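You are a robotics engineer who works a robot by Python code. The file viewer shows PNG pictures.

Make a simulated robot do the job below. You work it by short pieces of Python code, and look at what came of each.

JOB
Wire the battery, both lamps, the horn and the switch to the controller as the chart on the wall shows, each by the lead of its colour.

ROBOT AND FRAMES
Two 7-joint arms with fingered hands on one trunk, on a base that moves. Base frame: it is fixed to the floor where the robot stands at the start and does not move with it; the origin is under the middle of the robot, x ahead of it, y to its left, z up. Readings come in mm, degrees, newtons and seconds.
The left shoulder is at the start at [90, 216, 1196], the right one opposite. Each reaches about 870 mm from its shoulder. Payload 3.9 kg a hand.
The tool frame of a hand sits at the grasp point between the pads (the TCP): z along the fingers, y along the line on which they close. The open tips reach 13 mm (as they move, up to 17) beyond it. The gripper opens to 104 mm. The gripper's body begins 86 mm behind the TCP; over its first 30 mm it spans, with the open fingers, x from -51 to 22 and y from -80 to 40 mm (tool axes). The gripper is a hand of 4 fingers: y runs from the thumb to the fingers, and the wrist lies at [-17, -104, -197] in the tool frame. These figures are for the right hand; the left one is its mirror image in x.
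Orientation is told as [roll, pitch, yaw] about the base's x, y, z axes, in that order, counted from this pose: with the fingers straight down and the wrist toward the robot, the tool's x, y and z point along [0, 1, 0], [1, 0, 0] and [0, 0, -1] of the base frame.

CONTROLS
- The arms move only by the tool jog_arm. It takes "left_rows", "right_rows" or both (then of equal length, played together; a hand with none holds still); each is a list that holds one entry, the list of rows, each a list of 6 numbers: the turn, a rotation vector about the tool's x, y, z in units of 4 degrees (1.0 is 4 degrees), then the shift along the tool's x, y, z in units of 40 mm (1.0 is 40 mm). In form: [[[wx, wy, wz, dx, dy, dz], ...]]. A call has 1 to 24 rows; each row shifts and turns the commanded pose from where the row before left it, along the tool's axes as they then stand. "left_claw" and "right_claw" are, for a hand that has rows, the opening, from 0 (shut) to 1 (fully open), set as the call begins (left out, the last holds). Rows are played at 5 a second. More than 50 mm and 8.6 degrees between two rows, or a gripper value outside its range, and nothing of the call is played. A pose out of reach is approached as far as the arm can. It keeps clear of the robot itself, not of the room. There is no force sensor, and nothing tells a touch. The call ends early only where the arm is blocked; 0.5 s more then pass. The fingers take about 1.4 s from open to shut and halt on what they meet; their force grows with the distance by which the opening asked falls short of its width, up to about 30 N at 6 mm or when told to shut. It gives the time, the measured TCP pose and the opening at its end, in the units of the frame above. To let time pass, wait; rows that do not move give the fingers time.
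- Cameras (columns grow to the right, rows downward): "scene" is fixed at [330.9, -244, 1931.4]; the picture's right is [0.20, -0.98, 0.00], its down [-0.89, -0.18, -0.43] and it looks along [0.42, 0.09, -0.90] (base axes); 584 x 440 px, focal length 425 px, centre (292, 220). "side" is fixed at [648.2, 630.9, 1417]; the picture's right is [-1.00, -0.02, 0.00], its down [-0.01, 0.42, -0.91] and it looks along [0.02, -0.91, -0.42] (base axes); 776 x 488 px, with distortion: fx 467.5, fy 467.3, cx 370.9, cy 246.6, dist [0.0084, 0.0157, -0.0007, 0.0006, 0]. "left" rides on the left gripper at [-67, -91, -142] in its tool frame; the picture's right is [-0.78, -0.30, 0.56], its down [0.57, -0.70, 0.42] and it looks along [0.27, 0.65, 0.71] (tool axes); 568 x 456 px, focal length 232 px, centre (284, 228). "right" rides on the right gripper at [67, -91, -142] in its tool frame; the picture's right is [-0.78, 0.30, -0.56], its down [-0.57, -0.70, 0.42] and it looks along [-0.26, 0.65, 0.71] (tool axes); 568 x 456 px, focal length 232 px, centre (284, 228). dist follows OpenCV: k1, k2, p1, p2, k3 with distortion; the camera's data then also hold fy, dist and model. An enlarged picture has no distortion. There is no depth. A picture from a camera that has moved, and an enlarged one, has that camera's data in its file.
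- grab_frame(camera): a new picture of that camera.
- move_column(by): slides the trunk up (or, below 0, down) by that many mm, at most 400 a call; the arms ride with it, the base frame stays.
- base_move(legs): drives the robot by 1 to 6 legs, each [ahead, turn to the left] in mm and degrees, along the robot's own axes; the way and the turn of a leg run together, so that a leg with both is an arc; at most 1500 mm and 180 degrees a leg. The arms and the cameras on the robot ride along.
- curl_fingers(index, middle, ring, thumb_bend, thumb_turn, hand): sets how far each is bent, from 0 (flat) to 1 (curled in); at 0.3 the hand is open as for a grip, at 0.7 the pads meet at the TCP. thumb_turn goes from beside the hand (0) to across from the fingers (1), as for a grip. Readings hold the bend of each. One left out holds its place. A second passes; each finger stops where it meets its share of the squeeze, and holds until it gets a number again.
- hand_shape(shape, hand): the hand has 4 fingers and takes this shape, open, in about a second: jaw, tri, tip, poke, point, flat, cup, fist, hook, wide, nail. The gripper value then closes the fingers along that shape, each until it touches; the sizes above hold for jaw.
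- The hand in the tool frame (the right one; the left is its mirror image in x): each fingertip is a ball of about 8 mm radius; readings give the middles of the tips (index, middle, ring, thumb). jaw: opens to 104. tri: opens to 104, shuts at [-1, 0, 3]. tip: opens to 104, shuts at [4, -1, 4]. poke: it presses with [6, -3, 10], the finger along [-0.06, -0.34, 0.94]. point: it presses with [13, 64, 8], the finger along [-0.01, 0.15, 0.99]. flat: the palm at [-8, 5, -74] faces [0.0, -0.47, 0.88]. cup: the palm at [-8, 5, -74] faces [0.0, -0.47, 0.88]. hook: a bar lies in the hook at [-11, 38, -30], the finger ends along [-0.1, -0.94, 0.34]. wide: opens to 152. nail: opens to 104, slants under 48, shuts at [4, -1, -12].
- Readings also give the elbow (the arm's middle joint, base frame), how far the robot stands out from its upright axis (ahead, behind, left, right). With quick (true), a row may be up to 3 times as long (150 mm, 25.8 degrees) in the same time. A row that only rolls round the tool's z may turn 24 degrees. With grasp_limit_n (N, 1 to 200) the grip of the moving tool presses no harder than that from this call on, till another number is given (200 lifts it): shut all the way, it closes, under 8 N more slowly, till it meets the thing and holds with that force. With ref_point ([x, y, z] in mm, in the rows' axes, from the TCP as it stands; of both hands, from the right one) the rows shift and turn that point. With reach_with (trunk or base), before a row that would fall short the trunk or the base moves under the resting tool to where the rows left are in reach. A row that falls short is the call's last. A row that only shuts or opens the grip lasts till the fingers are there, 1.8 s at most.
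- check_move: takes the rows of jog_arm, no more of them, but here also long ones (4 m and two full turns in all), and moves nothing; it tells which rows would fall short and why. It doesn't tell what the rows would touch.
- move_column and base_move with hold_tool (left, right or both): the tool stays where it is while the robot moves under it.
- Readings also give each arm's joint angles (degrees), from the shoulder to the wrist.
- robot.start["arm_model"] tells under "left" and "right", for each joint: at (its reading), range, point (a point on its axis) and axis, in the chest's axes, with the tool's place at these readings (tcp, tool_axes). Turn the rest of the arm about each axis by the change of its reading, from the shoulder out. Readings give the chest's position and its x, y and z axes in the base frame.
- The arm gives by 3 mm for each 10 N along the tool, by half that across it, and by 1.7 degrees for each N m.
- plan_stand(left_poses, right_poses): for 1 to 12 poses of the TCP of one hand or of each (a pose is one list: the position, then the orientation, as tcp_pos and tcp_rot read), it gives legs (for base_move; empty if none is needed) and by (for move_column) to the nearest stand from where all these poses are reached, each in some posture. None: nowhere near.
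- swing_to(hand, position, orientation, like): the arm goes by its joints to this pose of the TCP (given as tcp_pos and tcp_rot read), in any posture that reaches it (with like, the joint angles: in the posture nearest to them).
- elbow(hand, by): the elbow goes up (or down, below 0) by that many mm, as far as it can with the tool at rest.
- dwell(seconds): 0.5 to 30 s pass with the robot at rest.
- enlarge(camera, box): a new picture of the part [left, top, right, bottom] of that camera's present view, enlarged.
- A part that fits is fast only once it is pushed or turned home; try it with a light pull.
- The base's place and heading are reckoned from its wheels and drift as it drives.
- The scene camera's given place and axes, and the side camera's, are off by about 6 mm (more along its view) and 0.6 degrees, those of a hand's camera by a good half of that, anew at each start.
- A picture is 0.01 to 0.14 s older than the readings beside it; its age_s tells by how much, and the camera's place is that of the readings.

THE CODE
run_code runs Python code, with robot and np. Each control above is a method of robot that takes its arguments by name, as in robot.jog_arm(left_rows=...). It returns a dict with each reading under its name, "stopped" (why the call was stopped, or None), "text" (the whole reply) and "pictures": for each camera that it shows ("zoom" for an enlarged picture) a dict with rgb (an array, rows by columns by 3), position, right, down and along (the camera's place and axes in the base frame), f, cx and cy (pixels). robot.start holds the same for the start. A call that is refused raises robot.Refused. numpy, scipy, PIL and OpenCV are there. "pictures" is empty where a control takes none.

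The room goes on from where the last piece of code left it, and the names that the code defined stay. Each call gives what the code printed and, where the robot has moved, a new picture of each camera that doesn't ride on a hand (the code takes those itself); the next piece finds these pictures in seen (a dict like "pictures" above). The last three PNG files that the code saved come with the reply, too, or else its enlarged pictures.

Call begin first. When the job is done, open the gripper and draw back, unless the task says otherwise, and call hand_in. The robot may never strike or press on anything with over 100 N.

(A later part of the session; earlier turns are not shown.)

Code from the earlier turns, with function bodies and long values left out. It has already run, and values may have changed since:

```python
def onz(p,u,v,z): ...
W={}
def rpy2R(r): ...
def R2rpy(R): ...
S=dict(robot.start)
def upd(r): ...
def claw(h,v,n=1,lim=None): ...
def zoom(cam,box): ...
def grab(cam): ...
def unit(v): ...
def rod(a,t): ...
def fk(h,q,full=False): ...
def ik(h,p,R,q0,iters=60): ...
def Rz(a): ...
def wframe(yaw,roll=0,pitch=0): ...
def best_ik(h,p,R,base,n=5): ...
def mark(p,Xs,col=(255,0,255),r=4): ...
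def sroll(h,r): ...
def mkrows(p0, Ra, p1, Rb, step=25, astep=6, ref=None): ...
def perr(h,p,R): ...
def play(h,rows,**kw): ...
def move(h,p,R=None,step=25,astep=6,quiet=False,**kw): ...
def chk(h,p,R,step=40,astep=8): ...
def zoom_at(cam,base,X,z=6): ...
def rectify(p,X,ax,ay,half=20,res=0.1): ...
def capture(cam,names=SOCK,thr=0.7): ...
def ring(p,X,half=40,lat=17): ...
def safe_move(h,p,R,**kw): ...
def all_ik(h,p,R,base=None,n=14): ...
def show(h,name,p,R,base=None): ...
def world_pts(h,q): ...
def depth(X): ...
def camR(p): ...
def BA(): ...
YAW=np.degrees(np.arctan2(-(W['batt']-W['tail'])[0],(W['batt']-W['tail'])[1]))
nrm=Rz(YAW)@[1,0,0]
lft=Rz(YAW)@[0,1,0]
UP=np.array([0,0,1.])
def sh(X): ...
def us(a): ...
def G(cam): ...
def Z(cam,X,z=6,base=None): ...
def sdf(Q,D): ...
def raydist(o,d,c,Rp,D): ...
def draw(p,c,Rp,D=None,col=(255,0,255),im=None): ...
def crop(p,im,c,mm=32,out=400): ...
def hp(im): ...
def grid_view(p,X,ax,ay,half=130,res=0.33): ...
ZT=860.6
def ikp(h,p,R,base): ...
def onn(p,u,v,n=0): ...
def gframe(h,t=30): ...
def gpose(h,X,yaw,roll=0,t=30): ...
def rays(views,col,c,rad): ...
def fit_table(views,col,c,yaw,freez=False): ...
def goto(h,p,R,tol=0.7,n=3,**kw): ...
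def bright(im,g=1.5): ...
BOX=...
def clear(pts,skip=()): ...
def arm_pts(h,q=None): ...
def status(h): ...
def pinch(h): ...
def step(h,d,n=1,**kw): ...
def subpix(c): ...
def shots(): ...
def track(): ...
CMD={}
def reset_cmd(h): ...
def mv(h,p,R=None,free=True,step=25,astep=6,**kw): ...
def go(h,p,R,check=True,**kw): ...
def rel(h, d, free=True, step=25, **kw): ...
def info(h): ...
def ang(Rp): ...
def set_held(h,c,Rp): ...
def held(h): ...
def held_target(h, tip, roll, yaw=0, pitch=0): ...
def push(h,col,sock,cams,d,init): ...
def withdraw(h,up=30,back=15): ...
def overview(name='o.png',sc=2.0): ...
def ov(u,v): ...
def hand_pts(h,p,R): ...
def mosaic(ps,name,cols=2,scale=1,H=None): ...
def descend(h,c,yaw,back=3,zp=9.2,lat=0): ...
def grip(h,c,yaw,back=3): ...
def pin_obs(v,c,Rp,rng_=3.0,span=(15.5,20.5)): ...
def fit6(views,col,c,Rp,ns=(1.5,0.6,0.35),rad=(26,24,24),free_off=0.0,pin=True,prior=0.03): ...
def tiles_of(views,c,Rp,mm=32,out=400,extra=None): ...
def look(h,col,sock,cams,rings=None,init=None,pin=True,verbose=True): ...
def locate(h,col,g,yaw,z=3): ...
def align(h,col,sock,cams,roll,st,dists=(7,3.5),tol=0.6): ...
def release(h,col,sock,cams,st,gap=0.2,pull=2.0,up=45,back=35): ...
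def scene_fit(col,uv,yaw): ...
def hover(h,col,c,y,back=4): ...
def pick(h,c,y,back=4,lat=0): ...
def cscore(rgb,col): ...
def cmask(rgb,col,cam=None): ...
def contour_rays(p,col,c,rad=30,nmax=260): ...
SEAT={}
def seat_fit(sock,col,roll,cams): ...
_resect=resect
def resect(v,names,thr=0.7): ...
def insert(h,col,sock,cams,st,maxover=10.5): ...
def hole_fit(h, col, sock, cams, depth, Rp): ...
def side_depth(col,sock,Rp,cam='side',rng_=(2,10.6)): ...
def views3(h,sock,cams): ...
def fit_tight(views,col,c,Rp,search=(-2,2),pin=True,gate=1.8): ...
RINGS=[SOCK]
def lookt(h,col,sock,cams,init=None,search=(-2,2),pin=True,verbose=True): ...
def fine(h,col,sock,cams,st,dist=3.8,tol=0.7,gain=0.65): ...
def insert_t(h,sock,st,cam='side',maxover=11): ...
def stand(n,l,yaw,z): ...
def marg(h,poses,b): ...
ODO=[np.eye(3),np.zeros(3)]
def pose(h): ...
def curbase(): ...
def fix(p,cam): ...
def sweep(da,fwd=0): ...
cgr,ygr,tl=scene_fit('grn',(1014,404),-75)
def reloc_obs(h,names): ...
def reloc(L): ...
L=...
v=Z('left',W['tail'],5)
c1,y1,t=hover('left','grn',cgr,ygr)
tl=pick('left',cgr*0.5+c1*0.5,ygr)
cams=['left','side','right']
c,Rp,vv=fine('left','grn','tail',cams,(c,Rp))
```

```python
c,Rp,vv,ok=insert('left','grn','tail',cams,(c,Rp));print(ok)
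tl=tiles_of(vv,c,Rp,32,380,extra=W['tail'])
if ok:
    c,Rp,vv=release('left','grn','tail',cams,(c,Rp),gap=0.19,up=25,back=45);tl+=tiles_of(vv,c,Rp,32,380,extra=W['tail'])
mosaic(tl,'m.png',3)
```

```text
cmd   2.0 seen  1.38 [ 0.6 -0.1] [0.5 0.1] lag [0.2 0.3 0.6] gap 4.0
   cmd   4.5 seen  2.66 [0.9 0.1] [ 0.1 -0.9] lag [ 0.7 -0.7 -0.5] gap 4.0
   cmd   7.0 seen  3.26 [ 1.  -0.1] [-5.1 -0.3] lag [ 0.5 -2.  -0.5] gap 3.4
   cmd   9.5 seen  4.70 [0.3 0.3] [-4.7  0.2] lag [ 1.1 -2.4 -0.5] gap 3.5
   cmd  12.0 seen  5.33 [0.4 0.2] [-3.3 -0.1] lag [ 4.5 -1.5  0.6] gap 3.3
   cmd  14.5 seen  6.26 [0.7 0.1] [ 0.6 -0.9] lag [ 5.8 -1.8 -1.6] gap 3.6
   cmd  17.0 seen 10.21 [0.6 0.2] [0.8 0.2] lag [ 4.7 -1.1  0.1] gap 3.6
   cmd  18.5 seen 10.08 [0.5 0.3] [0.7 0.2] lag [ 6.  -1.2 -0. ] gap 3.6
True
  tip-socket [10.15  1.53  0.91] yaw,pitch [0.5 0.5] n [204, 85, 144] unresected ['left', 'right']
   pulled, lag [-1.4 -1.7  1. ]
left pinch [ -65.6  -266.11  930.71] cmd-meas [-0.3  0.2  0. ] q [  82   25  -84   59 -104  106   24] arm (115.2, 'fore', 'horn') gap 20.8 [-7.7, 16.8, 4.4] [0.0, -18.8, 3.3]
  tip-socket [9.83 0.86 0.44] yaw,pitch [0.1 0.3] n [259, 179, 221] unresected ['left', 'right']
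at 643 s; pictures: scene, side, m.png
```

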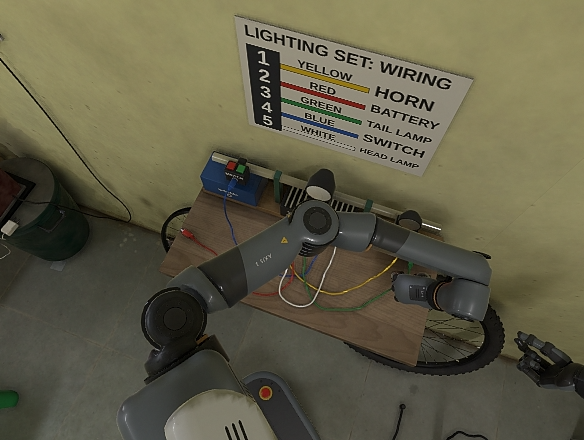

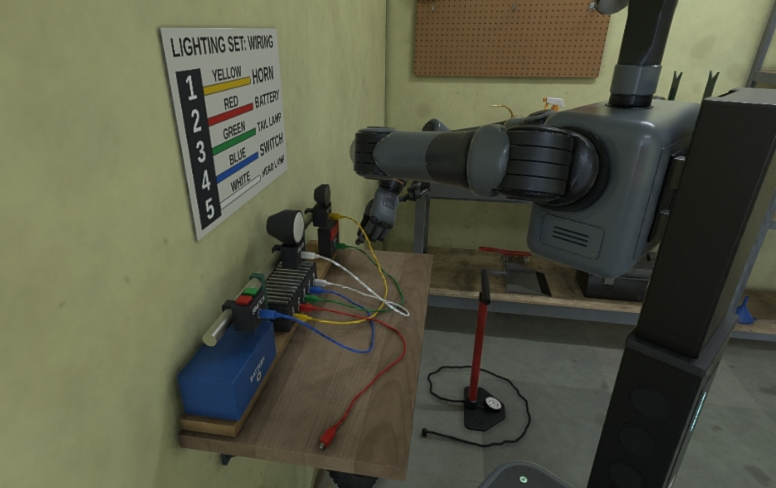

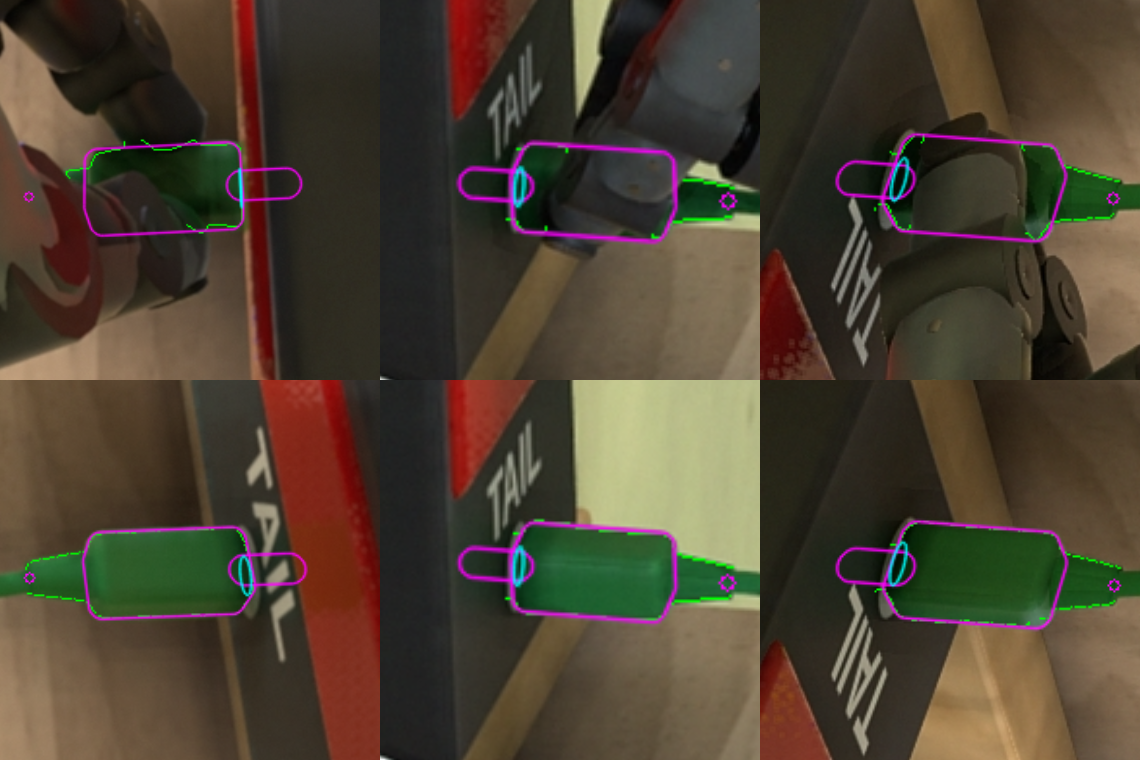

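```python
import inspect
for h in ('left','right'):
    try: print(h); status(h)
    except Exception as e: print(e)
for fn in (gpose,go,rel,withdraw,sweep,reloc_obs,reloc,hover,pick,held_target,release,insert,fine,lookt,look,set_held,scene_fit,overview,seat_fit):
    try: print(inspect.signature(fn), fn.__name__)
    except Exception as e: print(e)
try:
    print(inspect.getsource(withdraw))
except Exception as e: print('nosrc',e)
print(SEAT.keys()); print(ODO)
r=robot.grab_frame(camera='side')
from PIL import Image
Image.fromarray(r['pictures']['side']['rgb']).save('a.png')
r=robot.grab_frame(camera='scene')
Image.fromarray(r['pictures']['scene']['rgb']).save('b.png')
r=robot.grab_frame(camera='left')
Image.fromarray(r['pictures']['left']['rgb']).save('c.png')
print(r['text'])
```

```text
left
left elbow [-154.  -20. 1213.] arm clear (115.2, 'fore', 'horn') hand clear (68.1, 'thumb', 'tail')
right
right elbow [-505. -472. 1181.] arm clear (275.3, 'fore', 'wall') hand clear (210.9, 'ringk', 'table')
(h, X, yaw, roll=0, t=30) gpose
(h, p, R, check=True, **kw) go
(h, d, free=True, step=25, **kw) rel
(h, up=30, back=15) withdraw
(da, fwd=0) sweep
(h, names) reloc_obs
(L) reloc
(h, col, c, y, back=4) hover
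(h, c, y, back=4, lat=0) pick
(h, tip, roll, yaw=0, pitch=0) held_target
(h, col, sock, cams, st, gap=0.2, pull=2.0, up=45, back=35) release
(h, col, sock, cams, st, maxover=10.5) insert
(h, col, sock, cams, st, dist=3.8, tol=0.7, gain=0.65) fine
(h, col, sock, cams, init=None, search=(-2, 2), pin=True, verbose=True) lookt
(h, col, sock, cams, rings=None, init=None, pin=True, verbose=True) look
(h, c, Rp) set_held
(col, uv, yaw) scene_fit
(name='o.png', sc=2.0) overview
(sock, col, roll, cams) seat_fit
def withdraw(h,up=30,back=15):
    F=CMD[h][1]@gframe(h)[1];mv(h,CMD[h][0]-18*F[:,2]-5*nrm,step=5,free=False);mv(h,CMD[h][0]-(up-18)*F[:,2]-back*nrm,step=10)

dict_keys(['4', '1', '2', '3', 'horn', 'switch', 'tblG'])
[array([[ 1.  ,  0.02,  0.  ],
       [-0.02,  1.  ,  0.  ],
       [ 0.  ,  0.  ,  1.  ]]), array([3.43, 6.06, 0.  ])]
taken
at 643 s; pictures: a.png, b.png, c.png
```

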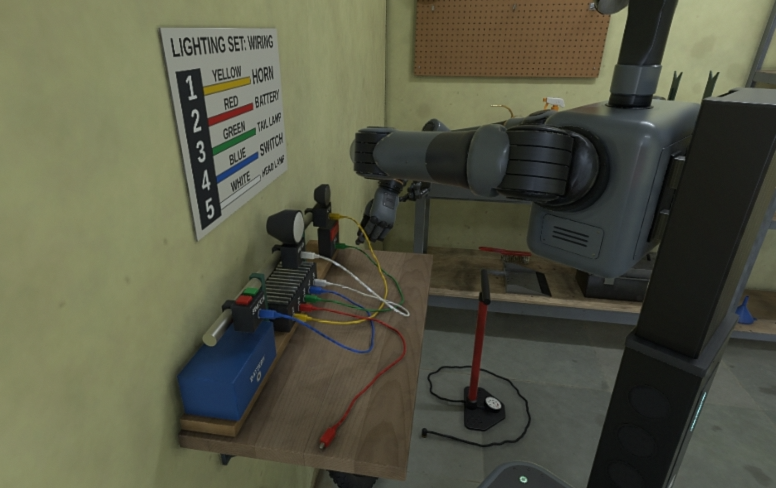

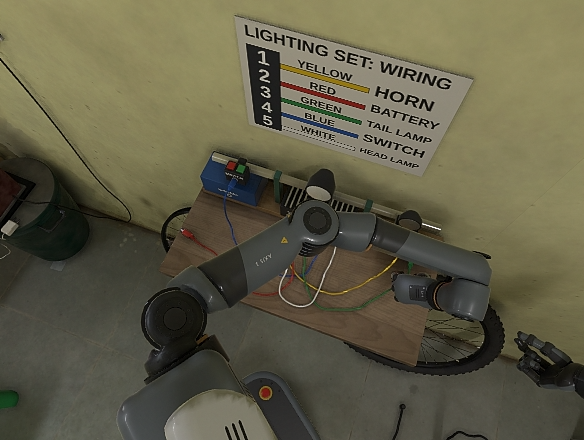

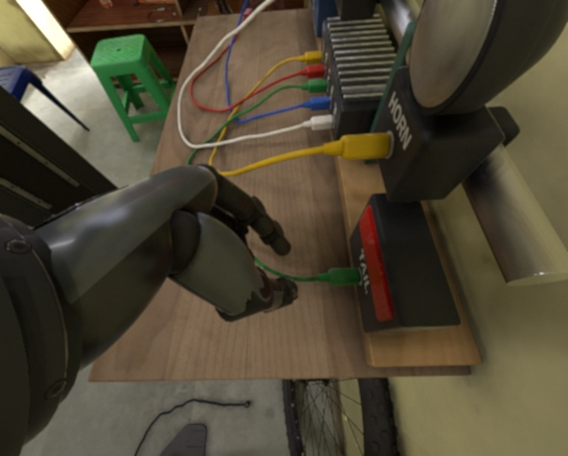

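```python
reset_cmd('left');reset_cmd('right')
p,R=CMD['left'][:2]
go('left',p-30*nrm-20*lft+50*UP,R,step=12);info('left')
p,R=CMD['left'][:2]
go('left',p-50*nrm+110*UP,R,step=20);info('left');status('left')
b=curbase();print(b, sh(np.array([b[0],b[1],0])), b[2]-YAW)
info('right')
```

```text
left pinch [ -96.09 -286.65  981.41] cmd-meas [ 0.2  0.2 -0.3] q [ 94  24 -94  60 -90 106  27] arm (161.8, 'fore', 'horn') gap 20.8 [-7.7, 16.8, 4.4] [0.0, -18.8, 3.3]
left pinch [-143.92 -283.77 1092.  ] cmd-meas [-1.  -1.3 -0.4] q [ 115   27 -106   69  -67  106   30] arm (228.9, 'fore', 'wall') gap 20.8 [-7.7, 16.8, 4.4] [0.0, -18.8, 3.3]
left elbow [-194.  -37. 1366.] arm clear (228.9, 'fore', 'wall') hand clear (162.5, 'pip', 'horn')
(np.float64(216.87946798688873), np.float64(-119.21518050800213), np.float64(-44.33677995945944), np.float64(1222.8)) [-600.68    2.08    0.  ] -36.054703075292586
right pinch [-139.7  -530.19  966.  ] cmd-meas [ 0.  -0.1 -0.2] q [ 71  42 -84  29 -44  84 -99] arm (275.8, 'fore', 'wall') gap 19.9 [7.9, 17.0, 5.4] [-1.0, -18.8, 3.4]
at 646 s; pictures: scene, side
```

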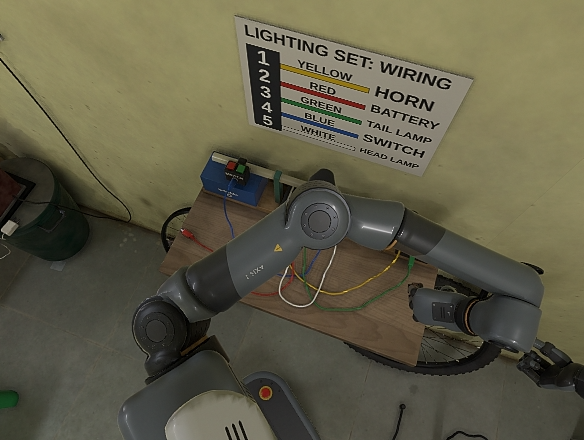

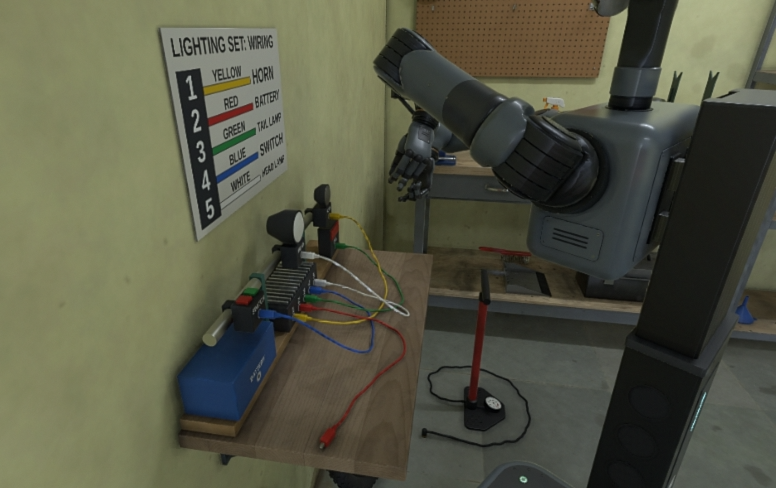

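```python
def relb(f,l,z):
    b=curbase();return np.array([b[0],b[1],0])+Rz(b[2])@[f,l,0]+[0,0,z]
b=curbase()
TR=gpose('right',relb(385,-340,1170),b[2]+15,20)
TL=gpose('left',relb(400,120,1170),b[2]+5,-10)
print(sh(relb(400,120,1170)))
print(chk('right',*TR)); print(chk('left',*TL))
print(marg('right',[TR],b),marg('left',[TL],b))
print(clear(hand_pts('left',*TL)),clear(hand_pts('right',*TR)))
```

```text
[-206.67 -136.33 1170.  ]
every row is in reach
right fingertips at the last pose, as now bent (base frame): [[256.0, -645.0, 1162.0], [230.0, -617.0, 1206.0], [217.0, -600.0, 1207.0], [273.0, -616.0, 1176.0]]
every row is in reach
left fingertips at the last pose, as now bent (base frame): [[600.0, -295.0, 1166.0], [560.0, -289.0, 1207.0], [540.0, -284.0, 1206.0], [579.0, -325.0, 1173.0]]
[10] [14]
(226.3, 'pip', 'lamp') (443.5, 'ringk', 'table')
at 646 s; pictures: scene, side
```

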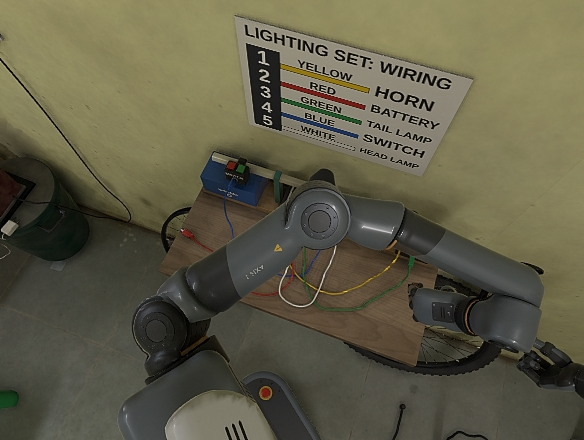

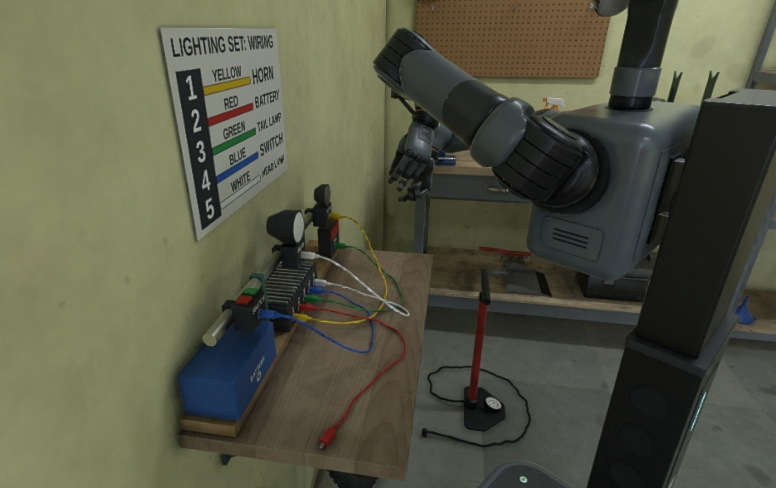

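```python
p,R=CMD['right'][:2]
go('right',p+90*UP-60*nrm,R,step=25)
go('right',*TR,step=30,astep=6);info('right')
TL=gpose('left',relb(390,230,1170),b[2]-5,-15)
print(marg('left',[TL],b),clear(hand_pts('left',*TL)))
go('left',*TL,step=30,astep=6);info('left');status('left');status('right')
print(sweep(79,0),sweep(79,110))
```

```text
right pinch [-487.84 -498.61 1173.73] cmd-meas [-0.4 -0.2 -0.9] q [ 86 135 -68 134 -78  84 -56] arm (550.0, 'fore', 'table') gap 19.9 [7.9, 17.0, 5.4] [-1.0, -18.8, 3.4]
[6] (161.0, 'pip', 'lamp')
left pinch [-150.6   -42.72 1172.49] cmd-meas [-0.   0.7 -0.8] q [126 102 -98 136 -83 101 -13] arm (244.0, 'fore', 'wall') gap 20.8 [-7.7, 16.8, 4.4] [0.0, -18.8, 3.3]
left elbow [-215.  312. 1367.] arm clear (244.0, 'fore', 'wall') hand clear (162.2, 'pip', 'lamp')
right elbow [-887. -374. 1338.] arm clear (549.3, 'fore', 'table') hand clear (444.0, 'ringk', 'table')
(87.0, 'tip', 'lamp') (64.4, 'tip', 'lamp')
at 654 s; pictures: scene, side
```

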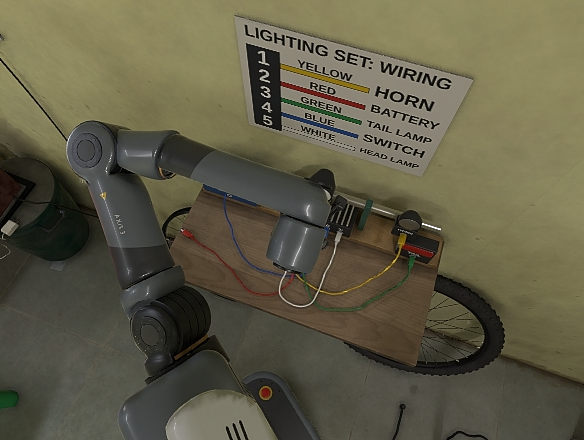

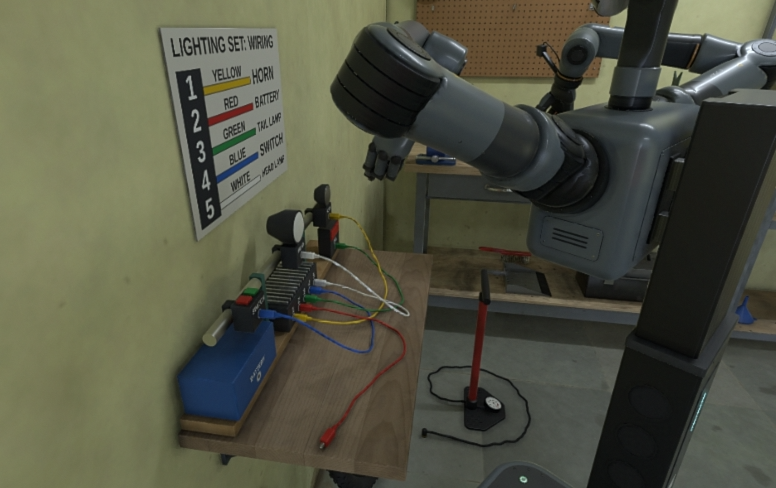

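```python
r=upd(robot.base_move(legs=[[0,40]]));print(r['text'][:300])
b=curbase();print(sh(np.array([b[0],b[1],0])), b[2]-YAW)
for h in('left','right'): reset_cmd(h)
```

```text
time_s: 656.4
left_tcp_pos: [613.3, 84.4, 1172.3]
left_tcp_rot: [-24.9, 20.9, 97.3]
left_finger_gap: 20.8
left_shape: tip
left_bend: [0.63, 0.93, 0.95, 0.61, 1.0]
left_fingertips: [[-7.7, 16.8, 4.4], [11.2, -4.0, -46.1], [29.8, -7.7, -54.3], [0.0, -18.8, 3.3]]
left_joint angles: [126.5, 101.5, -98.1
[-600.71    3.09    0.  ] 3.702291756669685
at 656 s; pictures: scene, side
```

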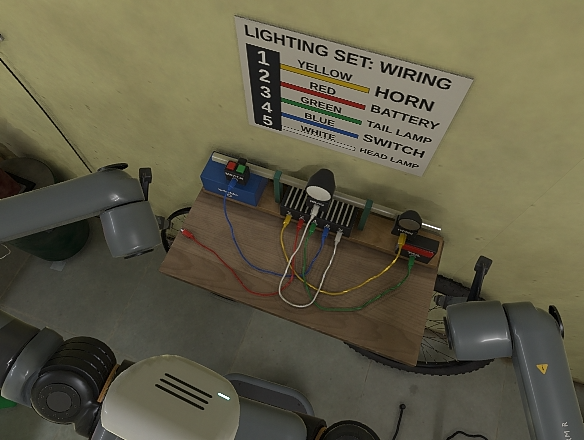

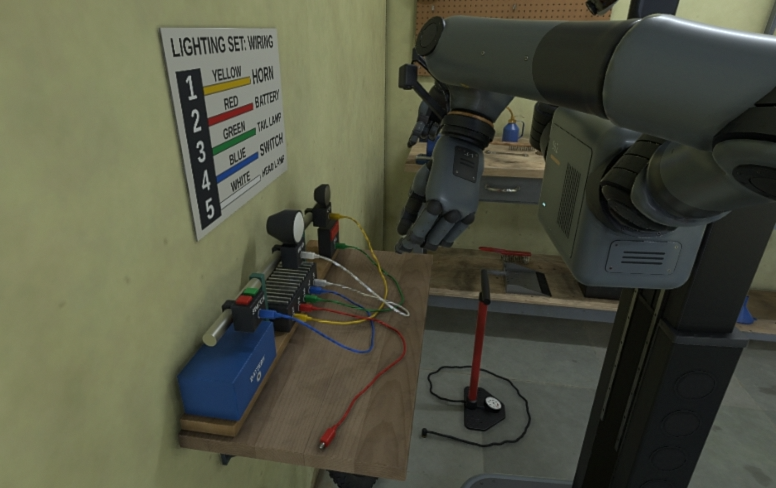

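```python
overview()
cb,yb,tl=scene_fit('red',(129,323),75)
vs=Z('side',cb,6);c2,y2,e=fit_table([vs],'red',cb,yb);print('side',sh(c2),y2-YAW,e)
mosaic(tl+tiles_of([vs],c2,Rz(y2),35),'m.png',2)
SEAT['tblR']=('red',cb.copy(),Rz(yb))
SEAT.pop('tblG',None)
Xg=cb-4*(Rz(yb)@[1,0,0]);Xg[2]=ZT+9.2
def bp(n,roll): return gpose('right',W['batt']+n*nrm,YAW,roll)
poses=[gpose('right',Xg,yb),gpose('right',Xg+[0,0,70],yb),bp(-70,-10),bp(-16,-10),bp(-16,-5),bp(-16,0)]
for yaw,f in((35,100),(40,60),(40,110),(45,110),(50,130),(45,160)):
    n_,l_=-600.7+f*np.cos(np.radians(yaw)),3+f*np.sin(np.radians(yaw))
    for z in(1223,1180):
        print(yaw,f,z,marg('right',poses,stand(n_,l_,yaw,z)))
```

```text
scene [-134.24  320.97  866.6 ] 73.8 0.21
side [-134.56  321.54  866.6 ] 74.57109096469677 0.08528462818090321
35 100 1223 [34, 30, 14, 13, 16, 20]
35 100 1180 [32, 27, 13, 12, 15, 18]
40 60 1223 [35, 31, 13, 12, 15, 19]
40 60 1180 [33, 28, 12, 10, 14, 17]
40 110 1223 [30, 23, 15, 14, 17, 20]
40 110 1180 [26, 21, 14, 13, 16, 18]
45 110 1223 [25, 18, 16, 15, 17, 20]
45 110 1180 [21, 15, 14, 13, 15, 18]
50 130 1223 [18, 10, 16, 15, 17, 20]
50 130 1180 [13, 7, 14, 13, 15, 17]
45 160 1223 [19, 12, 18, 16, 18, 21]
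45 160 1180 [14, 8, 16, 14, 17, 19]
at 656 s; pictures: o.png, m.png
```

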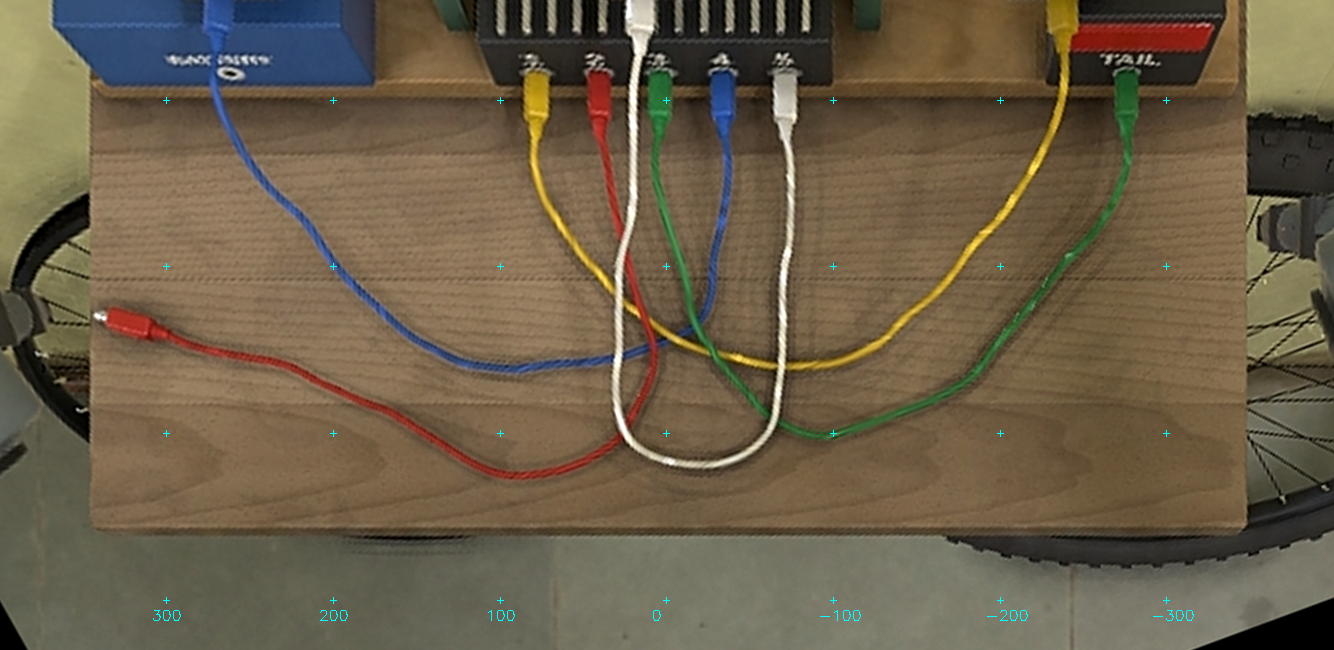

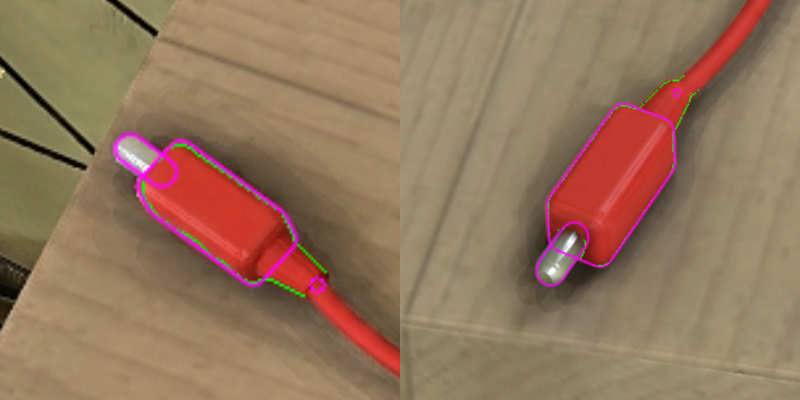

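```python
print(sweep(36,0),sweep(36,100))
r=upd(robot.base_move(legs=[[0,36],[100,0]]))
b=curbase();print(sh(np.array([b[0],b[1],0])), b[2]-YAW)
for h in('left','right'): reset_cmd(h);status(h);info(h)
```

```text
(86.8, 'tip', 'lamp') (46.4, 'tip', 'lamp')
[-526.24   62.71    0.  ] 38.8723479121435
left elbow [-732.  513. 1367.] arm clear (450.0, 'fore', 'wall') hand clear (367.7, 'ringk', 'table')
left pinch [-364.27  486.65 1171.61] cmd-meas [0. 0. 0.] q [126 102 -98 136 -83 101 -13] arm (450.0, 'fore', 'wall') gap 20.8 [-7.7, 16.8, 4.4] [0.0, -18.8, 3.3]
right elbow [-244. -308. 1339.] arm clear (148.5, 'fore', 'wall') hand clear (75.5, 'ringk', 'lamp')
right pinch [ -11.96   39.96 1172.84] cmd-meas [0. 0. 0.] q [ 86 136 -67 134 -78  84 -56] arm (148.5, 'fore', 'wall') gap 19.9 [7.9, 17.0, 5.4] [-1.0, -18.8, 3.4]
at 660 s; pictures: scene, side
```

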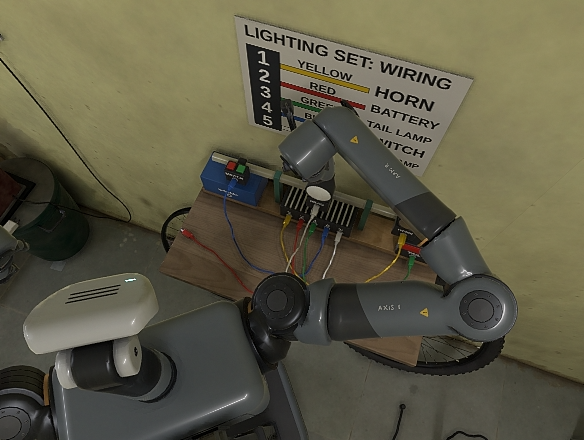

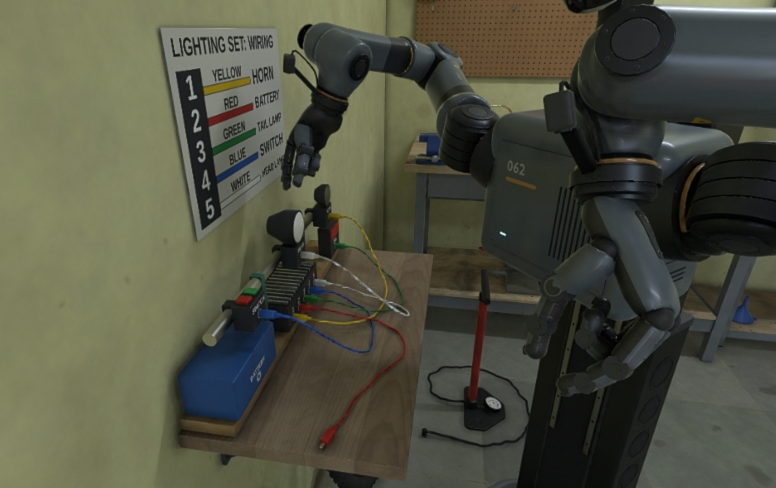

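```python
go('right',*gpose('right',us([-110,170,1150]),YAW+35,10),step=25)
go('right',*gpose('right',us([-130,200,1030]),YAW+15,0),step=20);info('right');status('right')
L=reloc_obs('right',['1','2','3','4','switch','tblR','horn']);print([x[-1] for x in L])
Image.fromarray(robot.grab_frame(camera='right')['pictures']['right']['rgb']).save('a.png')
tl=[]
for o,d,c,Rp,v,s_ in L: tl+=tiles_of([v],c,Rp,35)
mosaic(tl,'m.png',4)
```

```text
right pinch [-127.4   202.86 1029.11] cmd-meas [-1.2 -1.3  0.4] q [ 113   46 -108  115  -77  100   41] arm (107.8, 'fore', 'wall') gap 19.9 [7.9, 17.0, 5.4] [-1.0, -18.8, 3.4]
right elbow [ -77.   54. 1374.] arm clear (107.8, 'fore', 'wall') hand clear (135.7, 'pip', 'switch')
['1', '2', '3', '4', 'switch', 'tblR', 'horn']
at 664 s; pictures: scene, side, a.png, m.png
```

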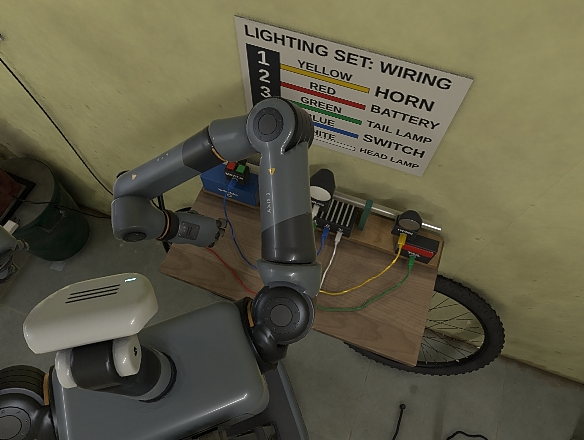

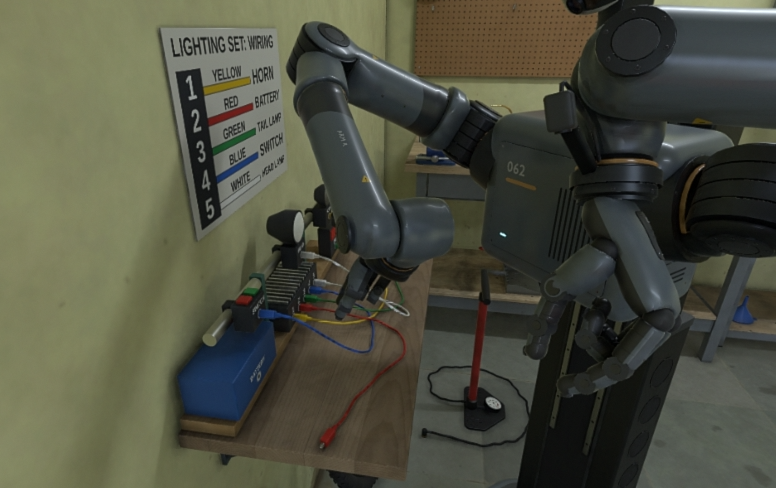

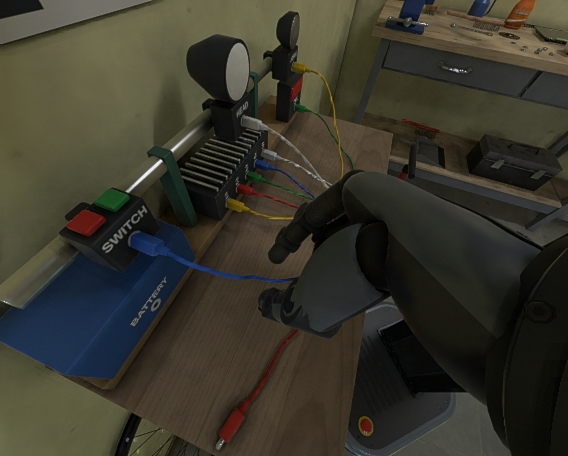

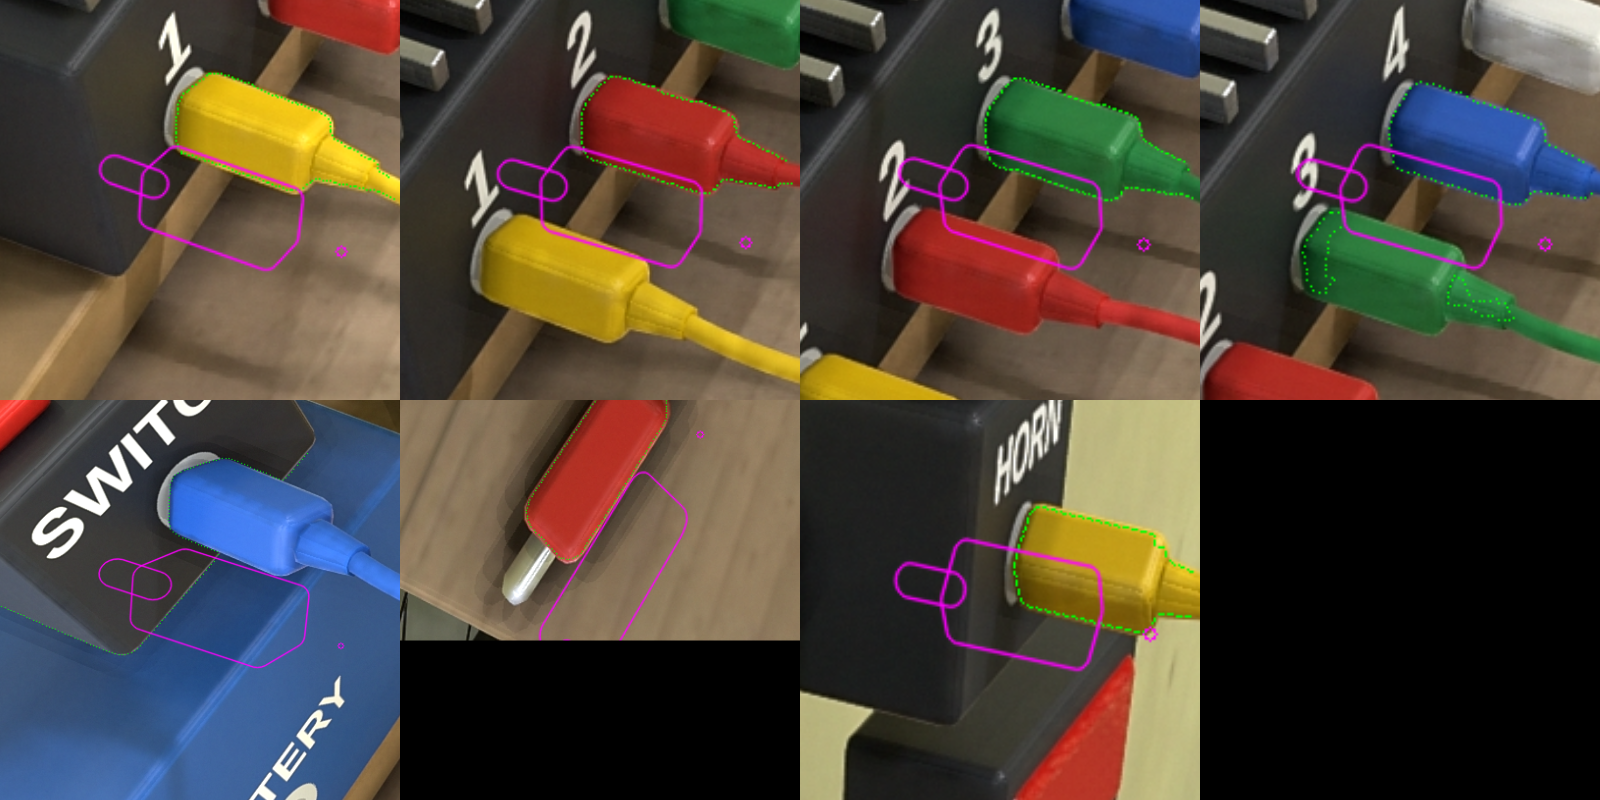

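```python
L1=[x for x in L if x[-1] in('1','2','3','tblR','horn')]
reloc(L1)
L=reloc_obs('right',['1','2','3','tblR','horn'])
tl=[]
for o,d,c,Rp,v,s_ in L: tl+=tiles_of([v],c,Rp,35)
v=Z('right',W['batt'],4);tl+=tiles_of([v],W['batt']-13.5*nrm,Rz(YAW),35)
mosaic(tl,'m.png',3)
b=curbase();print(sh(np.array([b[0],b[1],0])), b[2]-YAW);info('right');status('right');print(BOX)
```

```text
odometry correction [ 2.52 18.46  1.72] [('1', 0.4), ('2', 0.2), ('3', 0.3), ('tblR', 0.3), ('horn', 0.7)]
[-526.25   66.89    0.  ] 40.59470189633988
right pinch [-133.61  217.57 1029.11] cmd-meas [0. 0. 0.] q [ 113   46 -108  115  -77  100   41] arm (109.3, 'fore', 'wall') gap 19.9 [7.9, 17.0, 5.4] [-1.0, -18.8, 3.4]
right elbow [ -77.   54. 1374.] arm clear (109.3, 'fore', 'wall') hand clear (138.9, 'pip', 'switch')
{'table': ([-258, -347, 835], [100, 346, 860.6]), 'board': ([-7, -340, 860.6], [100, 340, 880]), 'ctrl': ([0, -98, 880], [90, 98, 936]), 'batt': ([0, 172, 880], [85, 330, 958]), 'tail': ([-3, -317, 880], [45, -222, 968]), 'head': ([0, -26, 985], [60, 26, 1030]), 'lamp': ([1, -37, 1028], [75, 37, 1102]), 'switch': ([0, 192, 985], [60, 248, 1042]), 'horn': ([0, -248, 985], [60, -192, 1088]), 'bar': ([35, -300, 990], [62, 310, 1020]), 'wall': ([95, -2000, 0], [200, 2000, 3000])}
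at 664 s; pictures: m.png
```

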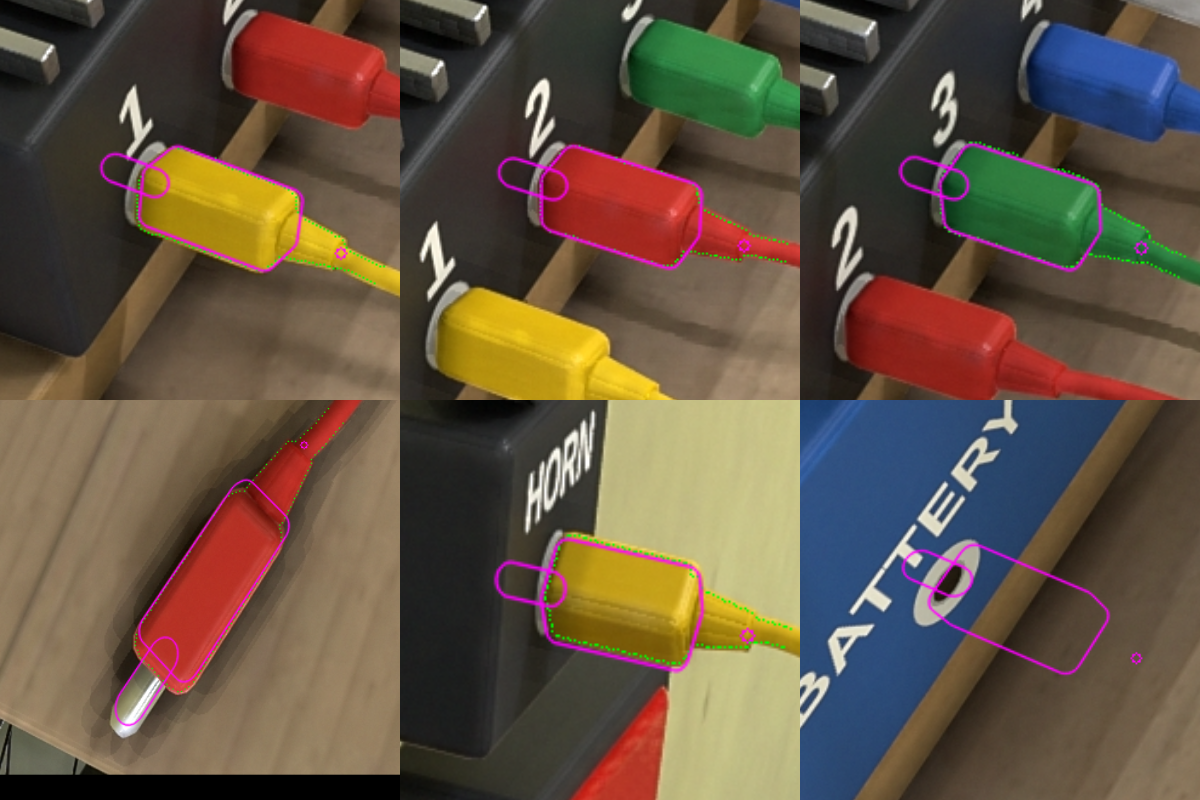

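```python
Lall=list(L)
go('right',*gpose('right',Xg+[0,0,130],YAW+45),step=20);info('right');status('right')
L=reloc_obs('right',['1','2','tblR']);Lall+=L
go('right',*gpose('right',Xg+[0,0,75],yb),step=20);info('right');status('right')
L=reloc_obs('right',['1','2','tblR']);Lall+=L
reloc(Lall)
Image.fromarray(robot.grab_frame(camera='right')['pictures']['right']['rgb']).save('a.png')
```

```text
right pinch [-134.64  313.94 1000.21] cmd-meas [-0.3  1.2 -0.2] q [ 112   36 -106  108  -91   94   20] arm (130.0, 'fore', 'wall') gap 19.9 [7.9, 17.0, 5.4] [-1.0, -18.8, 3.4]
right elbow [ -98.  104. 1363.] arm clear (130.0, 'fore', 'wall') hand clear (121.2, 'pip', 'switch')
right pinch [-137.58  317.45  944.93] cmd-meas [ 1.3 -0.2 -0.1] q [ 112   38 -114  119 -112   79   10] arm (120.7, 'fore', 'wall') gap 19.9 [7.9, 17.0, 5.4] [-1.0, -18.8, 3.4]
right elbow [ -88.   89. 1361.] arm clear (120.7, 'fore', 'wall') hand clear (85.8, 'ringk', 'table')
odometry correction [ 0.36 -0.05  0.07] [('1', 0.4), ('2', 0.3), ('3', 0.4), ('tblR', 0.2), ('horn', 0.7), ('1', 0.5), ('2', 0.6), ('tblR', 0.3), ('1', 0.9), ('2', 0.8), ('tblR', 0.6)]
at 667 s; pictures: scene, side, a.png
```

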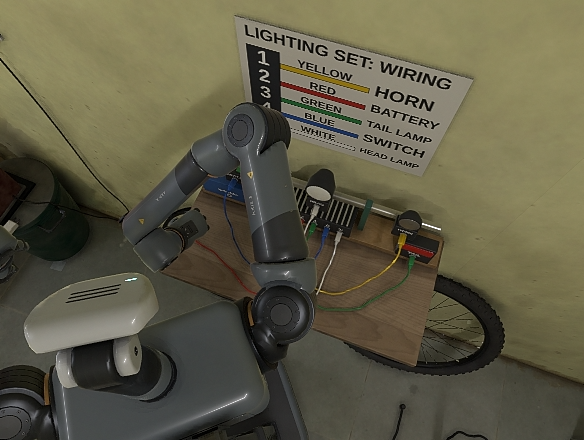

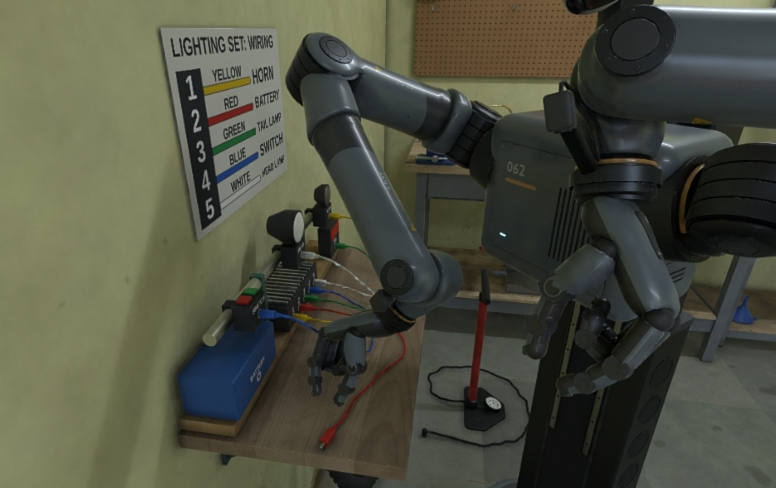

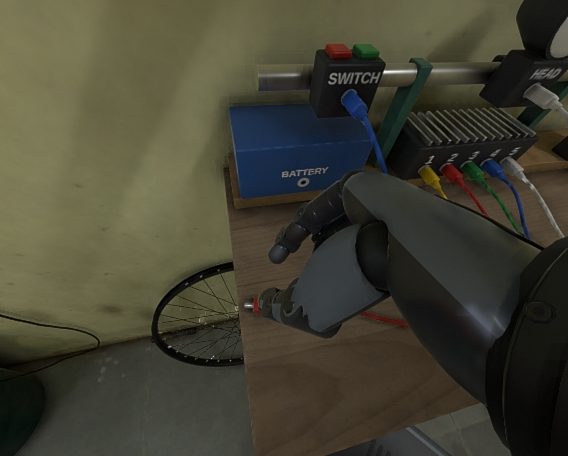

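```python
claw('right',0.2,2)
c1,y1,t=hover('right','red',cb,yb)
vs=Z('side',cb+[0,0,15],5)
mosaic(t+tiles_of([vs],cb,Rz(yb),70),'m.png',2)
print(sh(cb),yb-YAW)
```

```text
clearance at grasp (97.1, 'pip', 'board')
right pinch [-134.9   318.13  902.42] cmd-meas [-0.3 -0.6 -0.4] q [ 107   34 -116  116 -117   78   13] arm (118.4, 'fore', 'wall') gap 19.9 [7.9, 17.0, 5.4] [-1.0, -18.8, 3.4]
own [-134.53  320.9   866.6 ] 73.9 0.18
[-134.24  320.97  866.6 ] 73.84412424114396
at 670 s; pictures: scene, side, m.png
```

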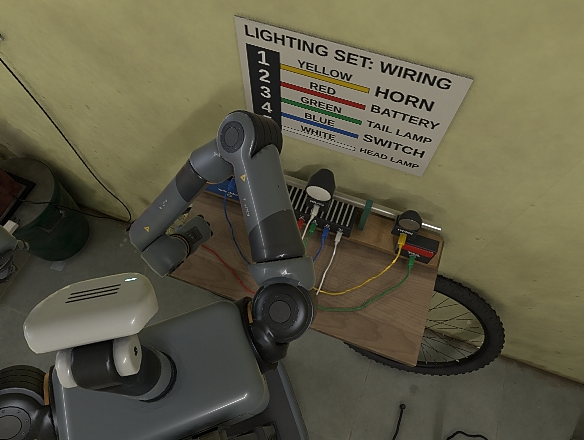

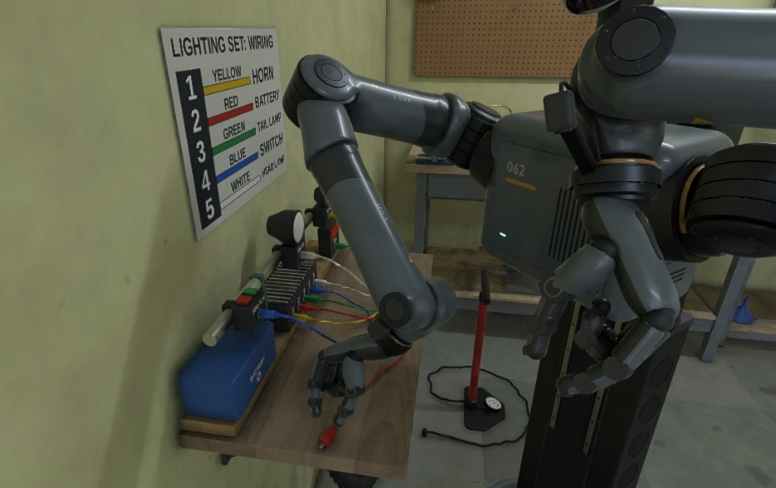

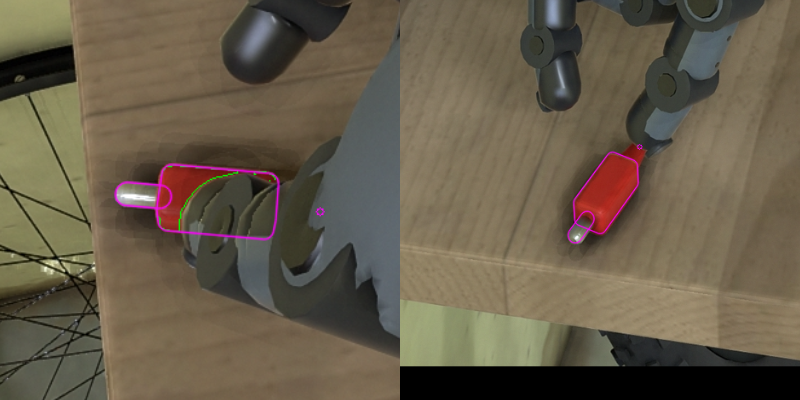

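```python
t=pick('right',(cb+c1)/2,yb)
c,Rp=held('right');vs=Z('side',c,6)
mosaic(t+tiles_of([vs],c,Rp,45),'m.png',2)
```

```text
right pinch [-134.61  317.05  870.71] cmd-meas [-0.9  0.  -0.9] q [ 103   30 -118  112 -120   78   15] arm (120.8, 'fore', 'wall') gap 19.9 [7.9, 17.0, 5.4] [-1.0, -18.8, 3.4]
right pinch [-135.26  317.36  871.24] cmd-meas [-0.2 -0.3 -1.4] q [ 103   30 -117  112 -120   78   15] arm (121.1, 'fore', 'wall') gap 7.6 [8.0, 8.6, 4.7] [-1.9, -12.1, 1.9]
right pinch [-135.11  318.38  895.32] cmd-meas [-0.3 -1.  -0.3] q [ 106   33 -116  115 -117   78   13] arm (120.8, 'fore', 'wall') gap 6.8 [8.4, 9.3, 3.8] [-0.3, -13.1, 4.0]
at 678 s; pictures: scene, side, m.png
```

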